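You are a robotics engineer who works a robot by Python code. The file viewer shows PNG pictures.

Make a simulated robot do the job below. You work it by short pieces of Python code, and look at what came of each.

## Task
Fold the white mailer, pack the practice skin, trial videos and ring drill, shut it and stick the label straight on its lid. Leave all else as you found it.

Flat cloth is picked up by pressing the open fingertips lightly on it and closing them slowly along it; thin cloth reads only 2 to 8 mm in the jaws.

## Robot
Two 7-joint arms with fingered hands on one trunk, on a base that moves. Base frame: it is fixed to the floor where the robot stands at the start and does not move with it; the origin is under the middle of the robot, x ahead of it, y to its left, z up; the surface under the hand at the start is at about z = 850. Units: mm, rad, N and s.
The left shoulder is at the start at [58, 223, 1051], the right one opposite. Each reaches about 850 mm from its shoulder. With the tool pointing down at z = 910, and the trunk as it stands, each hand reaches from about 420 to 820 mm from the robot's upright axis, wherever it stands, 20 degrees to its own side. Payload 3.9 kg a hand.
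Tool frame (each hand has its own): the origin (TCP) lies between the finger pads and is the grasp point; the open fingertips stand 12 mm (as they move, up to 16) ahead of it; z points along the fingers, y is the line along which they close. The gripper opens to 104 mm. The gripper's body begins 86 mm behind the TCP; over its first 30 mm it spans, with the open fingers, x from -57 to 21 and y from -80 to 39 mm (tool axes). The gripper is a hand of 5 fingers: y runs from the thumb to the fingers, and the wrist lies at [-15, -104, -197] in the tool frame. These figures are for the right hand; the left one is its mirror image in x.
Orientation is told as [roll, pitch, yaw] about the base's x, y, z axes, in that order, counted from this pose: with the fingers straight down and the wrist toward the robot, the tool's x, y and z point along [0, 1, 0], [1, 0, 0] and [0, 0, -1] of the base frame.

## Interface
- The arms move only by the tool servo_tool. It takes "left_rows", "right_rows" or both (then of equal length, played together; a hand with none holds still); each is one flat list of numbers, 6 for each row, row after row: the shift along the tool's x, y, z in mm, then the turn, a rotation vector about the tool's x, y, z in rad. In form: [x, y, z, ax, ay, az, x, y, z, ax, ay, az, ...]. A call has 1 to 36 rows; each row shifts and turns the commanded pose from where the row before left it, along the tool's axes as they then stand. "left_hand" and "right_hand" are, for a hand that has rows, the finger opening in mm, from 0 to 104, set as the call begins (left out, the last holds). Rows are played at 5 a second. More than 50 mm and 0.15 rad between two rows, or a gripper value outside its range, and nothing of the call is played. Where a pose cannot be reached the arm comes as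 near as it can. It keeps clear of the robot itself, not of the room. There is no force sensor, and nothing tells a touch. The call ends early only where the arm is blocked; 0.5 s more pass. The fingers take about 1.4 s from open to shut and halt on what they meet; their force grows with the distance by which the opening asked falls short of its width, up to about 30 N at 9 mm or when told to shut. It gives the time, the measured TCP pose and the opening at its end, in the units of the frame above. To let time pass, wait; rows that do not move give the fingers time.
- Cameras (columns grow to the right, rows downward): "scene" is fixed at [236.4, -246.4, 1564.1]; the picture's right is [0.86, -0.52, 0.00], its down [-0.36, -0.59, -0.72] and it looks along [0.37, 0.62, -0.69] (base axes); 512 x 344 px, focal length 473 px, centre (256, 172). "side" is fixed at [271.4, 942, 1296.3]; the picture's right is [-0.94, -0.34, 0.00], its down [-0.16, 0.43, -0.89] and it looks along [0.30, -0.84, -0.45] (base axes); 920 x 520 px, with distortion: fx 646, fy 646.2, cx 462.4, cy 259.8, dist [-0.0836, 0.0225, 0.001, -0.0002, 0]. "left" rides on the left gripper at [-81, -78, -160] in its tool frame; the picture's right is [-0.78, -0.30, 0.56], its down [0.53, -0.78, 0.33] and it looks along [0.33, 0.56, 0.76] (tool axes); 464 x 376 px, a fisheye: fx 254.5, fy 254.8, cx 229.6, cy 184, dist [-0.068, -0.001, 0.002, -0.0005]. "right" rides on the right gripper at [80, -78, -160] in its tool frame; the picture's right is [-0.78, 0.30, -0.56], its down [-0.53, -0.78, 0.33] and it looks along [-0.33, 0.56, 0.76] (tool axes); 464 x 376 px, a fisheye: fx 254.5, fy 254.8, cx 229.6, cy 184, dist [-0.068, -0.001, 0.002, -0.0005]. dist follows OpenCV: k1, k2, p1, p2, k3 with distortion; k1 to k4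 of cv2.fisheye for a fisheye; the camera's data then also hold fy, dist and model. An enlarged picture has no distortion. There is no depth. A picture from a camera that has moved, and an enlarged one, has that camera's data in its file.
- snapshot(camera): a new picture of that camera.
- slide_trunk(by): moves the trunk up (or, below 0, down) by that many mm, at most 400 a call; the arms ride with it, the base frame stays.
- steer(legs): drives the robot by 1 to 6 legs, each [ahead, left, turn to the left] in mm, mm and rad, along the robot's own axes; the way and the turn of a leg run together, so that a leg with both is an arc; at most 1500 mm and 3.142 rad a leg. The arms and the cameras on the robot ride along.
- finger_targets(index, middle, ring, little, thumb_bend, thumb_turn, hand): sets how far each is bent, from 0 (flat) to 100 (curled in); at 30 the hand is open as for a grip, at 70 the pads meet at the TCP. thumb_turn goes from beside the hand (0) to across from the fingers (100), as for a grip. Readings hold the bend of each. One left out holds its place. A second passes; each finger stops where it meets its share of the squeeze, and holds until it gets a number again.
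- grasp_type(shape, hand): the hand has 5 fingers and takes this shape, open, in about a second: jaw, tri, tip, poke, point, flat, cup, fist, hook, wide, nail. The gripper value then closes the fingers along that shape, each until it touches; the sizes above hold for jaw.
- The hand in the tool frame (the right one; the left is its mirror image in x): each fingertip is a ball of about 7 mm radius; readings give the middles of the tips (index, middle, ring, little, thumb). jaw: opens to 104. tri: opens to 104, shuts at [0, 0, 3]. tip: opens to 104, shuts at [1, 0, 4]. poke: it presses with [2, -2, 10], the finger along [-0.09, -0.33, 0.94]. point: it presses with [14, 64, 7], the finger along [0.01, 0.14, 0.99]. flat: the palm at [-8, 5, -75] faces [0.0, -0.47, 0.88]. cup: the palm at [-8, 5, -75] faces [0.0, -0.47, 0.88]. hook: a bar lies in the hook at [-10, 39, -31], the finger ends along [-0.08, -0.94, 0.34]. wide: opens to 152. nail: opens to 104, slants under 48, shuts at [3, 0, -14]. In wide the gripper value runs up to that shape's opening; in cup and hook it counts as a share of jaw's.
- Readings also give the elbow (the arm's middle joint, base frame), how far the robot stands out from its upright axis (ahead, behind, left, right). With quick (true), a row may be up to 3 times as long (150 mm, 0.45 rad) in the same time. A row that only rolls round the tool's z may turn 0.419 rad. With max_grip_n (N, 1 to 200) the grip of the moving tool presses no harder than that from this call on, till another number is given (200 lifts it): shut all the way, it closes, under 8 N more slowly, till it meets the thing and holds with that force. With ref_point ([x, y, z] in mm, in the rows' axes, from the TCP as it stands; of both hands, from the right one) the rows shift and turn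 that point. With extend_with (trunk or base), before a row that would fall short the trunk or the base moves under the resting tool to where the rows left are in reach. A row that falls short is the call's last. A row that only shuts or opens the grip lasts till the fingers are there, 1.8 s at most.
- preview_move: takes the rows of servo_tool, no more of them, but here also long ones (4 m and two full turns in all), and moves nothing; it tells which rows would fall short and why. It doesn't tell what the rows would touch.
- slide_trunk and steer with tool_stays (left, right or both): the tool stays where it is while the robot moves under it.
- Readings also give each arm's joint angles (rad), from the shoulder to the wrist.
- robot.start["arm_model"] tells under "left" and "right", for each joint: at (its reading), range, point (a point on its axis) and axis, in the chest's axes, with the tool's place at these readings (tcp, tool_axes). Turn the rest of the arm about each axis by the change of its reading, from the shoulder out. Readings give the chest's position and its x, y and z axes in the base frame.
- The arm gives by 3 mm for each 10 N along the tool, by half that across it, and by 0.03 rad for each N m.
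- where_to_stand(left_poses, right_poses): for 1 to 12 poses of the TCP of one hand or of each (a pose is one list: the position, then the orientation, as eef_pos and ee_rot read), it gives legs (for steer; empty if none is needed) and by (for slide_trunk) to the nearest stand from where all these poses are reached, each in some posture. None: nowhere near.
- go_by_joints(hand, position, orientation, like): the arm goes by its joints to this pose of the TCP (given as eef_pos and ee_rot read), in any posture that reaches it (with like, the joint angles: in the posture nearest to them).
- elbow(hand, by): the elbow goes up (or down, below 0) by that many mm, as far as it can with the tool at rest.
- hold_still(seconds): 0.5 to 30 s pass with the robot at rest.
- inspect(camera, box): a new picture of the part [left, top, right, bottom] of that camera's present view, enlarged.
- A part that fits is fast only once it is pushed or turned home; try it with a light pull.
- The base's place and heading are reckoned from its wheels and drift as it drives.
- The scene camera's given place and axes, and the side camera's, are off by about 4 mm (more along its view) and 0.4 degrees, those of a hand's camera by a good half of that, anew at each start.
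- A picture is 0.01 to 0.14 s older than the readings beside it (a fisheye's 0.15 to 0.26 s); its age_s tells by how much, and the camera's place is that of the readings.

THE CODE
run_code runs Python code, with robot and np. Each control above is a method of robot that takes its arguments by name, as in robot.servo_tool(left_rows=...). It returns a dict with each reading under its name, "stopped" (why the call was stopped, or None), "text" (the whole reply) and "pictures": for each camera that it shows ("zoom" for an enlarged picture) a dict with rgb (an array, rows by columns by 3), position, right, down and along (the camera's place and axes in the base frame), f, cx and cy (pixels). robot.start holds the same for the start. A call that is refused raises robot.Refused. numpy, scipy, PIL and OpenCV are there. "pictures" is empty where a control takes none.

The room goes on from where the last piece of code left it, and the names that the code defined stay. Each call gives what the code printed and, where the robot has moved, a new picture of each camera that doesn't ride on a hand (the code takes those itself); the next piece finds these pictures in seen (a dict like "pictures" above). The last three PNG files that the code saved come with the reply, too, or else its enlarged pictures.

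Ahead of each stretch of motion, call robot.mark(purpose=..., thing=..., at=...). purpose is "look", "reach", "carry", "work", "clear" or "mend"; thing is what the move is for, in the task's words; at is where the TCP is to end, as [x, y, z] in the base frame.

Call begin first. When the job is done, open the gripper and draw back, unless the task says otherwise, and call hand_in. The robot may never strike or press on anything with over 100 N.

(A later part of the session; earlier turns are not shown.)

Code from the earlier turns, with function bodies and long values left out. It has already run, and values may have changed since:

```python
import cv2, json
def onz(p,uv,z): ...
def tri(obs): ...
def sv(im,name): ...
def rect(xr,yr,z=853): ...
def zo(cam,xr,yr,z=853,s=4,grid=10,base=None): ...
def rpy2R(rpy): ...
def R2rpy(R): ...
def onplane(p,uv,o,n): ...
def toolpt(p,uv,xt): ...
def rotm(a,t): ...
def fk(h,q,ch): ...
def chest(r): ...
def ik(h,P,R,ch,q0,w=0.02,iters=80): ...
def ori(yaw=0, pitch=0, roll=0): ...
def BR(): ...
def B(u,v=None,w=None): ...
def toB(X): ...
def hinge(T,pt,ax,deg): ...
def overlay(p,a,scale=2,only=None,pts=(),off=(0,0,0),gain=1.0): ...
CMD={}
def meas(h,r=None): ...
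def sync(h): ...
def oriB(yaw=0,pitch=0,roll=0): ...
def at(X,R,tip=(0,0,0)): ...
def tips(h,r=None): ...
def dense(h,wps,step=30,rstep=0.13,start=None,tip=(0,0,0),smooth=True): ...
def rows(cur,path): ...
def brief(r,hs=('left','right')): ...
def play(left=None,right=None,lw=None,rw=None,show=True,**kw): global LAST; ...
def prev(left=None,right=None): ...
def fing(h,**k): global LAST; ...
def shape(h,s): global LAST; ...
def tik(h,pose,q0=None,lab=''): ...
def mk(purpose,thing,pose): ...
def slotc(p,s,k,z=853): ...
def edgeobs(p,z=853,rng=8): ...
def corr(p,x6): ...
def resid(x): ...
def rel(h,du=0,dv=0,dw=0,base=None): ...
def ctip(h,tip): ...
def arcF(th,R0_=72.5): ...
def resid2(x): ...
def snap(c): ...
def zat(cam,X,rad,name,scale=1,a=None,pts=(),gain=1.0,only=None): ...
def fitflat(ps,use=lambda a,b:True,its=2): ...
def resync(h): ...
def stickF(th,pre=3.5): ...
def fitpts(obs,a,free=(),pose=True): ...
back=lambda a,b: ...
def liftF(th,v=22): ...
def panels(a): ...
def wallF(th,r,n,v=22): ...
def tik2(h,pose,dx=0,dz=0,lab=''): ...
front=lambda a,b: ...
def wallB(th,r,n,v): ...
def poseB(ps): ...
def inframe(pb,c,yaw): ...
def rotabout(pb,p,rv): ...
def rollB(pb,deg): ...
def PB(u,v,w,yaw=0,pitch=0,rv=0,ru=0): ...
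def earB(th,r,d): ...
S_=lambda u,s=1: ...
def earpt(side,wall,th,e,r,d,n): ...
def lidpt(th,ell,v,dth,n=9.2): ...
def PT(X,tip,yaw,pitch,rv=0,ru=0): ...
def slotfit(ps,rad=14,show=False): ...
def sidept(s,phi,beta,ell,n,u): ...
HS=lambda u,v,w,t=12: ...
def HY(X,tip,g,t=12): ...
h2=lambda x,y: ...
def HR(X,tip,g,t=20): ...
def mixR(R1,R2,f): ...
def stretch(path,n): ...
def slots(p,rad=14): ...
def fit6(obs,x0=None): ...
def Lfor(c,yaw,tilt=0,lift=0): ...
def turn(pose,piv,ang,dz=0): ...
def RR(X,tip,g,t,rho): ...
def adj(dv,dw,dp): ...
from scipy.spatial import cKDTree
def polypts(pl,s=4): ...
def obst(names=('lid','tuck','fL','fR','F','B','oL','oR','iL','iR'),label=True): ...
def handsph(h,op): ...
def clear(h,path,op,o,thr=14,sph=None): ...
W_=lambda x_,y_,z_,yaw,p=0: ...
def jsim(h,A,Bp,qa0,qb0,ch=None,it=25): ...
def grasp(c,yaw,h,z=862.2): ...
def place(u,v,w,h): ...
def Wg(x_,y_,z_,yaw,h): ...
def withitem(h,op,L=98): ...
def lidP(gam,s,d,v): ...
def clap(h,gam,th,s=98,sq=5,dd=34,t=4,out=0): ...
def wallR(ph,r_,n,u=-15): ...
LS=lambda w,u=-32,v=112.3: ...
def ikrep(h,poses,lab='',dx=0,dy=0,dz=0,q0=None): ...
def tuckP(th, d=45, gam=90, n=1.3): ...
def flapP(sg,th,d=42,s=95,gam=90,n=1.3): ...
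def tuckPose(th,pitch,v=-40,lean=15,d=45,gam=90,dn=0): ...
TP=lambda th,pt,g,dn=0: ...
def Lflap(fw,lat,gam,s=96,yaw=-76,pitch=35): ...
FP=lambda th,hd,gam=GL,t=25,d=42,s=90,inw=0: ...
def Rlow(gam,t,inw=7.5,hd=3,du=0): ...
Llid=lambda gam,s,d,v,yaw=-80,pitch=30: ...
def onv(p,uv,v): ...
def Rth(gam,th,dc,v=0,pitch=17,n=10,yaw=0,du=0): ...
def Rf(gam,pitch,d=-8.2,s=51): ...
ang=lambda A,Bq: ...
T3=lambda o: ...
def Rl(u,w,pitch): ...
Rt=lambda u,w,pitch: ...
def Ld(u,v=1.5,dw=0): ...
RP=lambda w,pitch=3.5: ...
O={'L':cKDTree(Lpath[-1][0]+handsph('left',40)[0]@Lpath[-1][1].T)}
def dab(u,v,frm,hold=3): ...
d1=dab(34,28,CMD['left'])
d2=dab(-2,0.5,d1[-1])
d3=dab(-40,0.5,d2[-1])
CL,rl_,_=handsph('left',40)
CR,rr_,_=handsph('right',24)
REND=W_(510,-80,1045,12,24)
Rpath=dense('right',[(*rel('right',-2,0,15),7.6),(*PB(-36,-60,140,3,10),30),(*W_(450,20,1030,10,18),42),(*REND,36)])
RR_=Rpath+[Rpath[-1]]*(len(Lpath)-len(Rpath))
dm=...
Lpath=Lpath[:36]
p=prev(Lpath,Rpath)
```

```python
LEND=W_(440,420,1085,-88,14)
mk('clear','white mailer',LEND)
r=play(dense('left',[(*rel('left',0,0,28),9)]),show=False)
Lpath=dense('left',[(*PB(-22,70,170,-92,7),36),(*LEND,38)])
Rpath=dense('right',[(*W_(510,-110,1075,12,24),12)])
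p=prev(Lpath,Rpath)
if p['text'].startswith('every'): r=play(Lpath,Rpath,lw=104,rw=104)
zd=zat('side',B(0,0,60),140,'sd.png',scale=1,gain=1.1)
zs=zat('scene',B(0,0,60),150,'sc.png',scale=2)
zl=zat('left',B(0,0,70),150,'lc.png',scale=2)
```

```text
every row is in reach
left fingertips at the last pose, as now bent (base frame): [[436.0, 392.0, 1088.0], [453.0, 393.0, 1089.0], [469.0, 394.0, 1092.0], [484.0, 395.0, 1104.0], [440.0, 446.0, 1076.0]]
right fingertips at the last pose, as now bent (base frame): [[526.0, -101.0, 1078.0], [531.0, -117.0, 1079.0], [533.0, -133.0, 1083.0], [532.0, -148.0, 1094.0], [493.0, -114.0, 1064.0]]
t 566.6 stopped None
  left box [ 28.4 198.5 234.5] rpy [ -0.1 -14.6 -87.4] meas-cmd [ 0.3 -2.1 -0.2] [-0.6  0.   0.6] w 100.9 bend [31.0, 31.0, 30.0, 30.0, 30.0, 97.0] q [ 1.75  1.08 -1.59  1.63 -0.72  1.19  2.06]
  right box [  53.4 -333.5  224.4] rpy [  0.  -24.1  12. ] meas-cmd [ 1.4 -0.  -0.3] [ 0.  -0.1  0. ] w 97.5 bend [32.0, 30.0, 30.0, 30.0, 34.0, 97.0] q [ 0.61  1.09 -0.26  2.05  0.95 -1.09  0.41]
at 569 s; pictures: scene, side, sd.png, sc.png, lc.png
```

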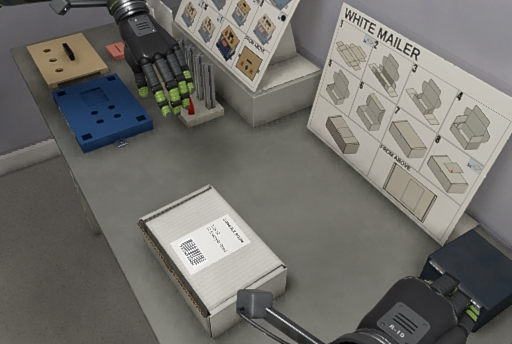

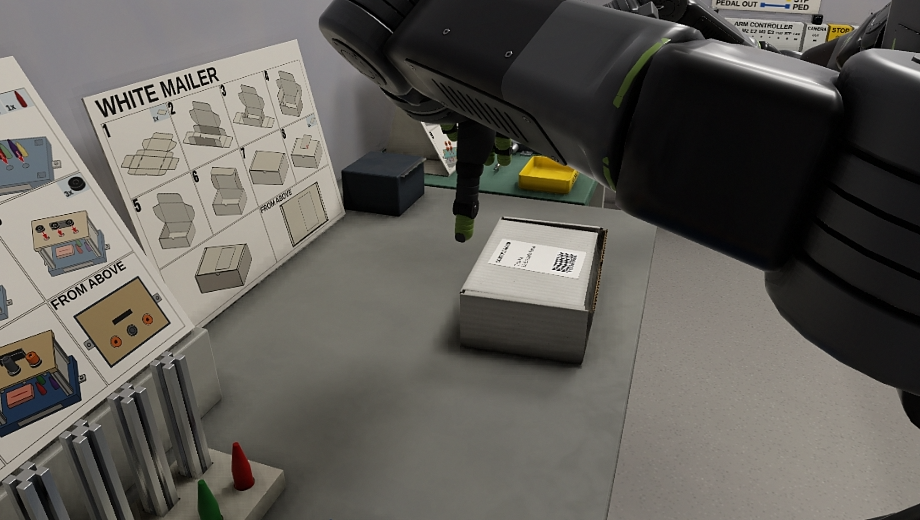

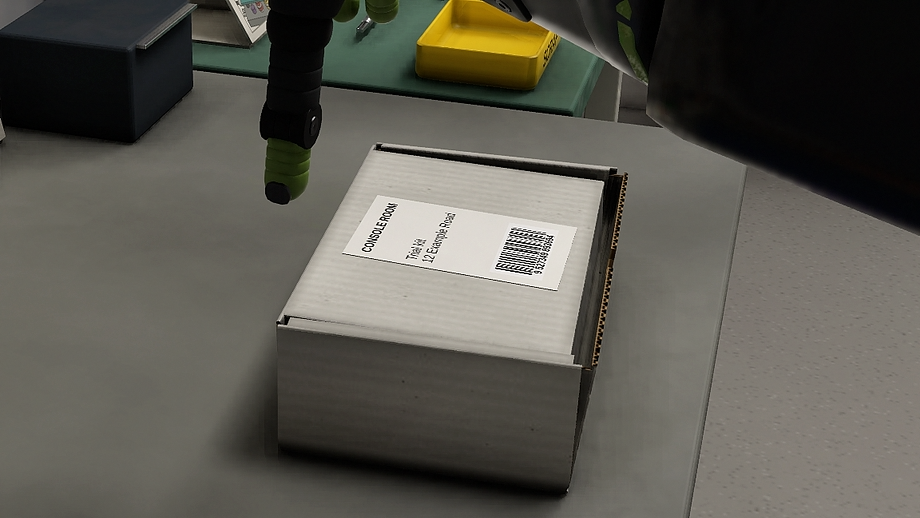

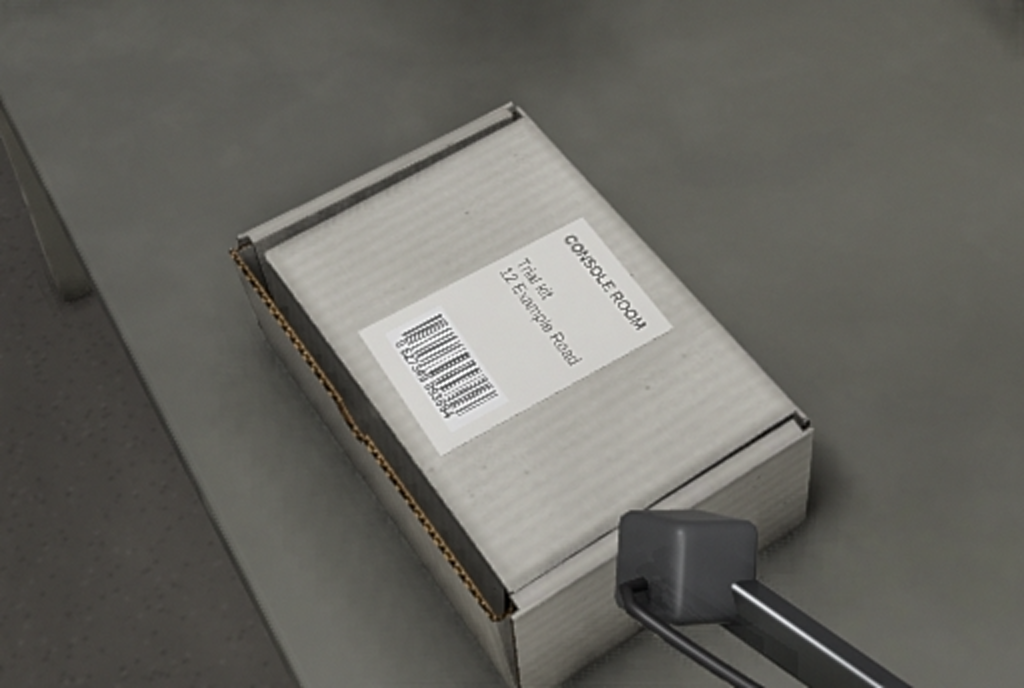

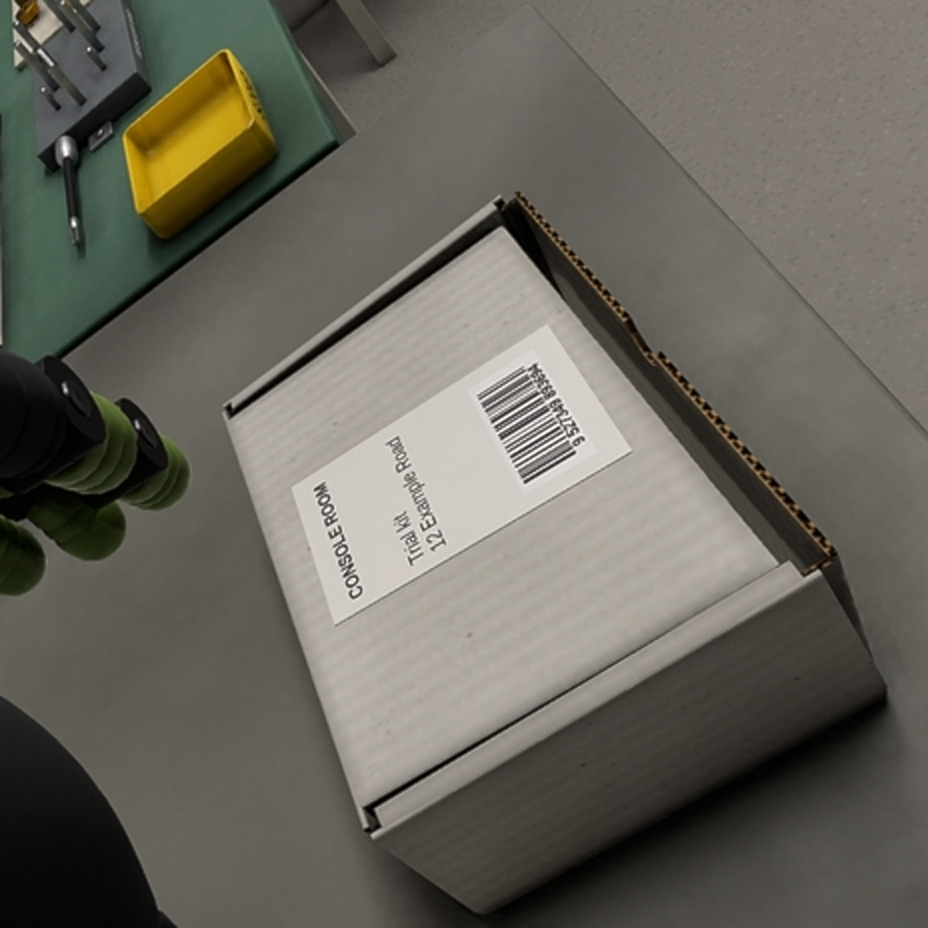

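```python
T3=lambda o:tri([(p,(uv if p is zd else h2(*uv))) for p,uv in o])
Q={}
for n,o in dict(farL=[(zs,(581,217)),(zl,(336,626)),(zd,(343,253))],farR=[(zs,(673,329)),(zl,(291,487)),(zd,(376,195))],nearL=[(zs,(358,330)),(zl,(633,450)),(zd,(557,291))],nearR=[(zs,(442,455)),(zl,(547,323)),(zd,(577,227))],
  lidRL=[(zs,(518,117)),(zl,(364,807)),(zd,(284,315))],lidRR=[(zs,(796,412)),(zl,(230,418)),(zd,(375,150))],lidFL=[(zs,(266,254)),(zl,(779,565)),(zd,(573,355))],lidFR=[(zs,(510,592)),(zl,(502,224)),(zd,(603,182))],
  FtopL=[(zs,(230,251)),(zl,(834,552)),(zd,(596,367))],FtopR=[(zs,(500,619)),(zl,(518,192)),(zd,(627,174))],FbotL=[(zl,(887,699)),(zd,(568,492))]).items():
    X,e=T3(o); Q[n]=toB(X); print(n,Q[n].round(1),e)
lid=(ang(Q['lidRR'],Q['lidRL'])+ang(Q['lidFR'],Q['lidFL']))/2-90
lab=np.mean([ang(Q['farR'],Q['farL'])-90,ang(Q['nearR'],Q['nearL'])-90,ang(Q['nearL'],Q['farL']),ang(Q['nearR'],Q['farR'])])
print('label - lid angle',round(lab-lid,2),'centre offset',(np.mean([Q[k] for k in('farL','farR','nearL','nearR')],0)-np.mean([Q[k] for k in('lidRL','lidRR','lidFL','lidFR')],0)).round(1))
print('front wall lean',np.degrees(np.arctan2(Q['FbotL'][0]-Q['FtopL'][0],72)).round(1))
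s0=robot.start['pictures']['scene']['rgb']; s1=robot.snapshot(camera='scene')['pictures']['scene']['rgb']
d0=robot.start['pictures']['side']['rgb']; d1_=robot.snapshot(camera='side')['pictures']['side']['rgb']
sv(np.hstack([cv2.resize(np.asarray(s,np.uint8),None,fx=1.5,fy=1.5,interpolation=cv2.INTER_CUBIC) for s in (s0,s1)]),'cmp1.png'); sv(np.vstack([np.asarray(d0,np.uint8),np.asarray(d1_,np.uint8)]),'cmp2.png')
```

```text
farL [57.9 35.2 73.8] [0.4, 0.7, 0.3]
farR [ 55.4 -41.2  73.5] [0.1, 1.1, 1.1]
nearL [-55.   40.2  70.4] [0.9, 1.1, 0.5]
nearR [-58.  -36.2  70.4] [1.0, 1.2, 0.3]
lidRL [ 70.  106.3  73.6] [0.9, 0.7, 1.3]
lidRR [  70.6 -105.9   72.9] [1.2, 1.2, 0.3]
lidFL [-67.9 103.4  69.8] [1.2, 1.4, 1.3]
lidFR [ -67.6 -104.4   69. ] [0.6, 1.4, 1.0]
FtopL [-80.2 112.1  71.7] [0.5, 0.6, 0.3]
FtopR [ -79.3 -113.    71.6] [2.5, 2.0, 0.5]
FbotL [-73.2 118.5   3.6] [0.4, 0.4]
label - lid angle -2.43 centre offset [-1.2 -0.3  0.7]
front wall lean 5.5
at 572 s; pictures: cmp1.png, cmp2.png
```

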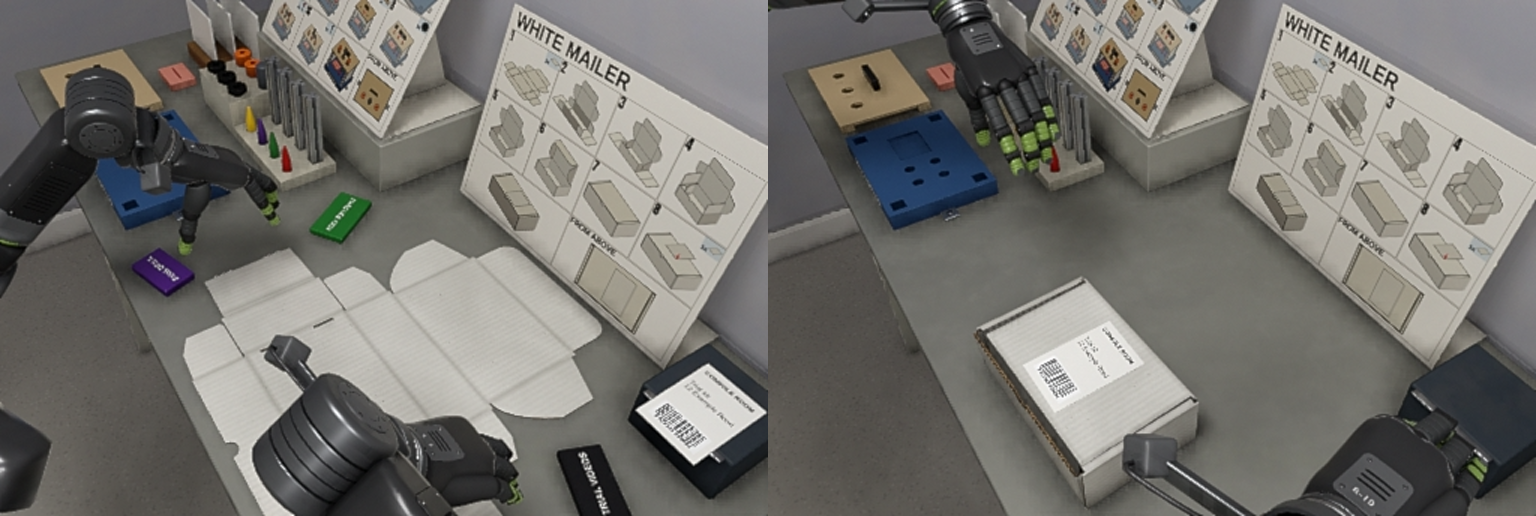

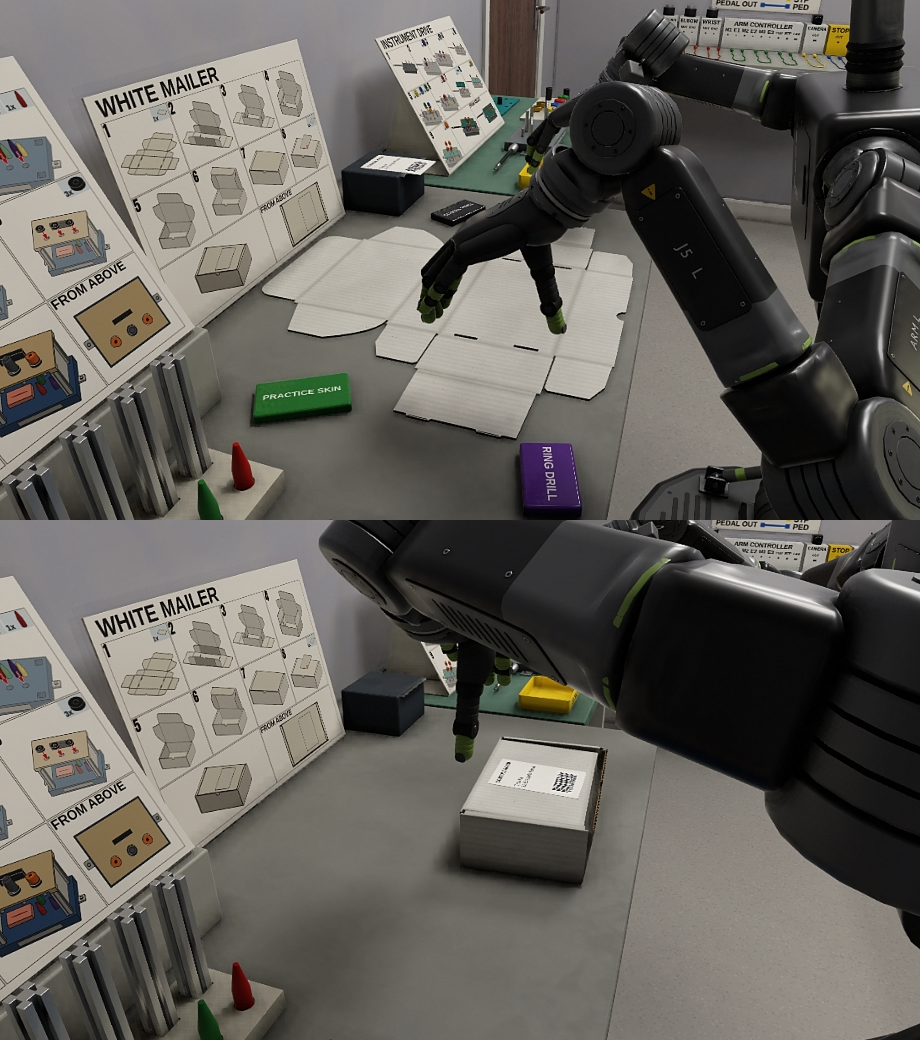

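Request:
hand_in()

```text
Handed in.
```

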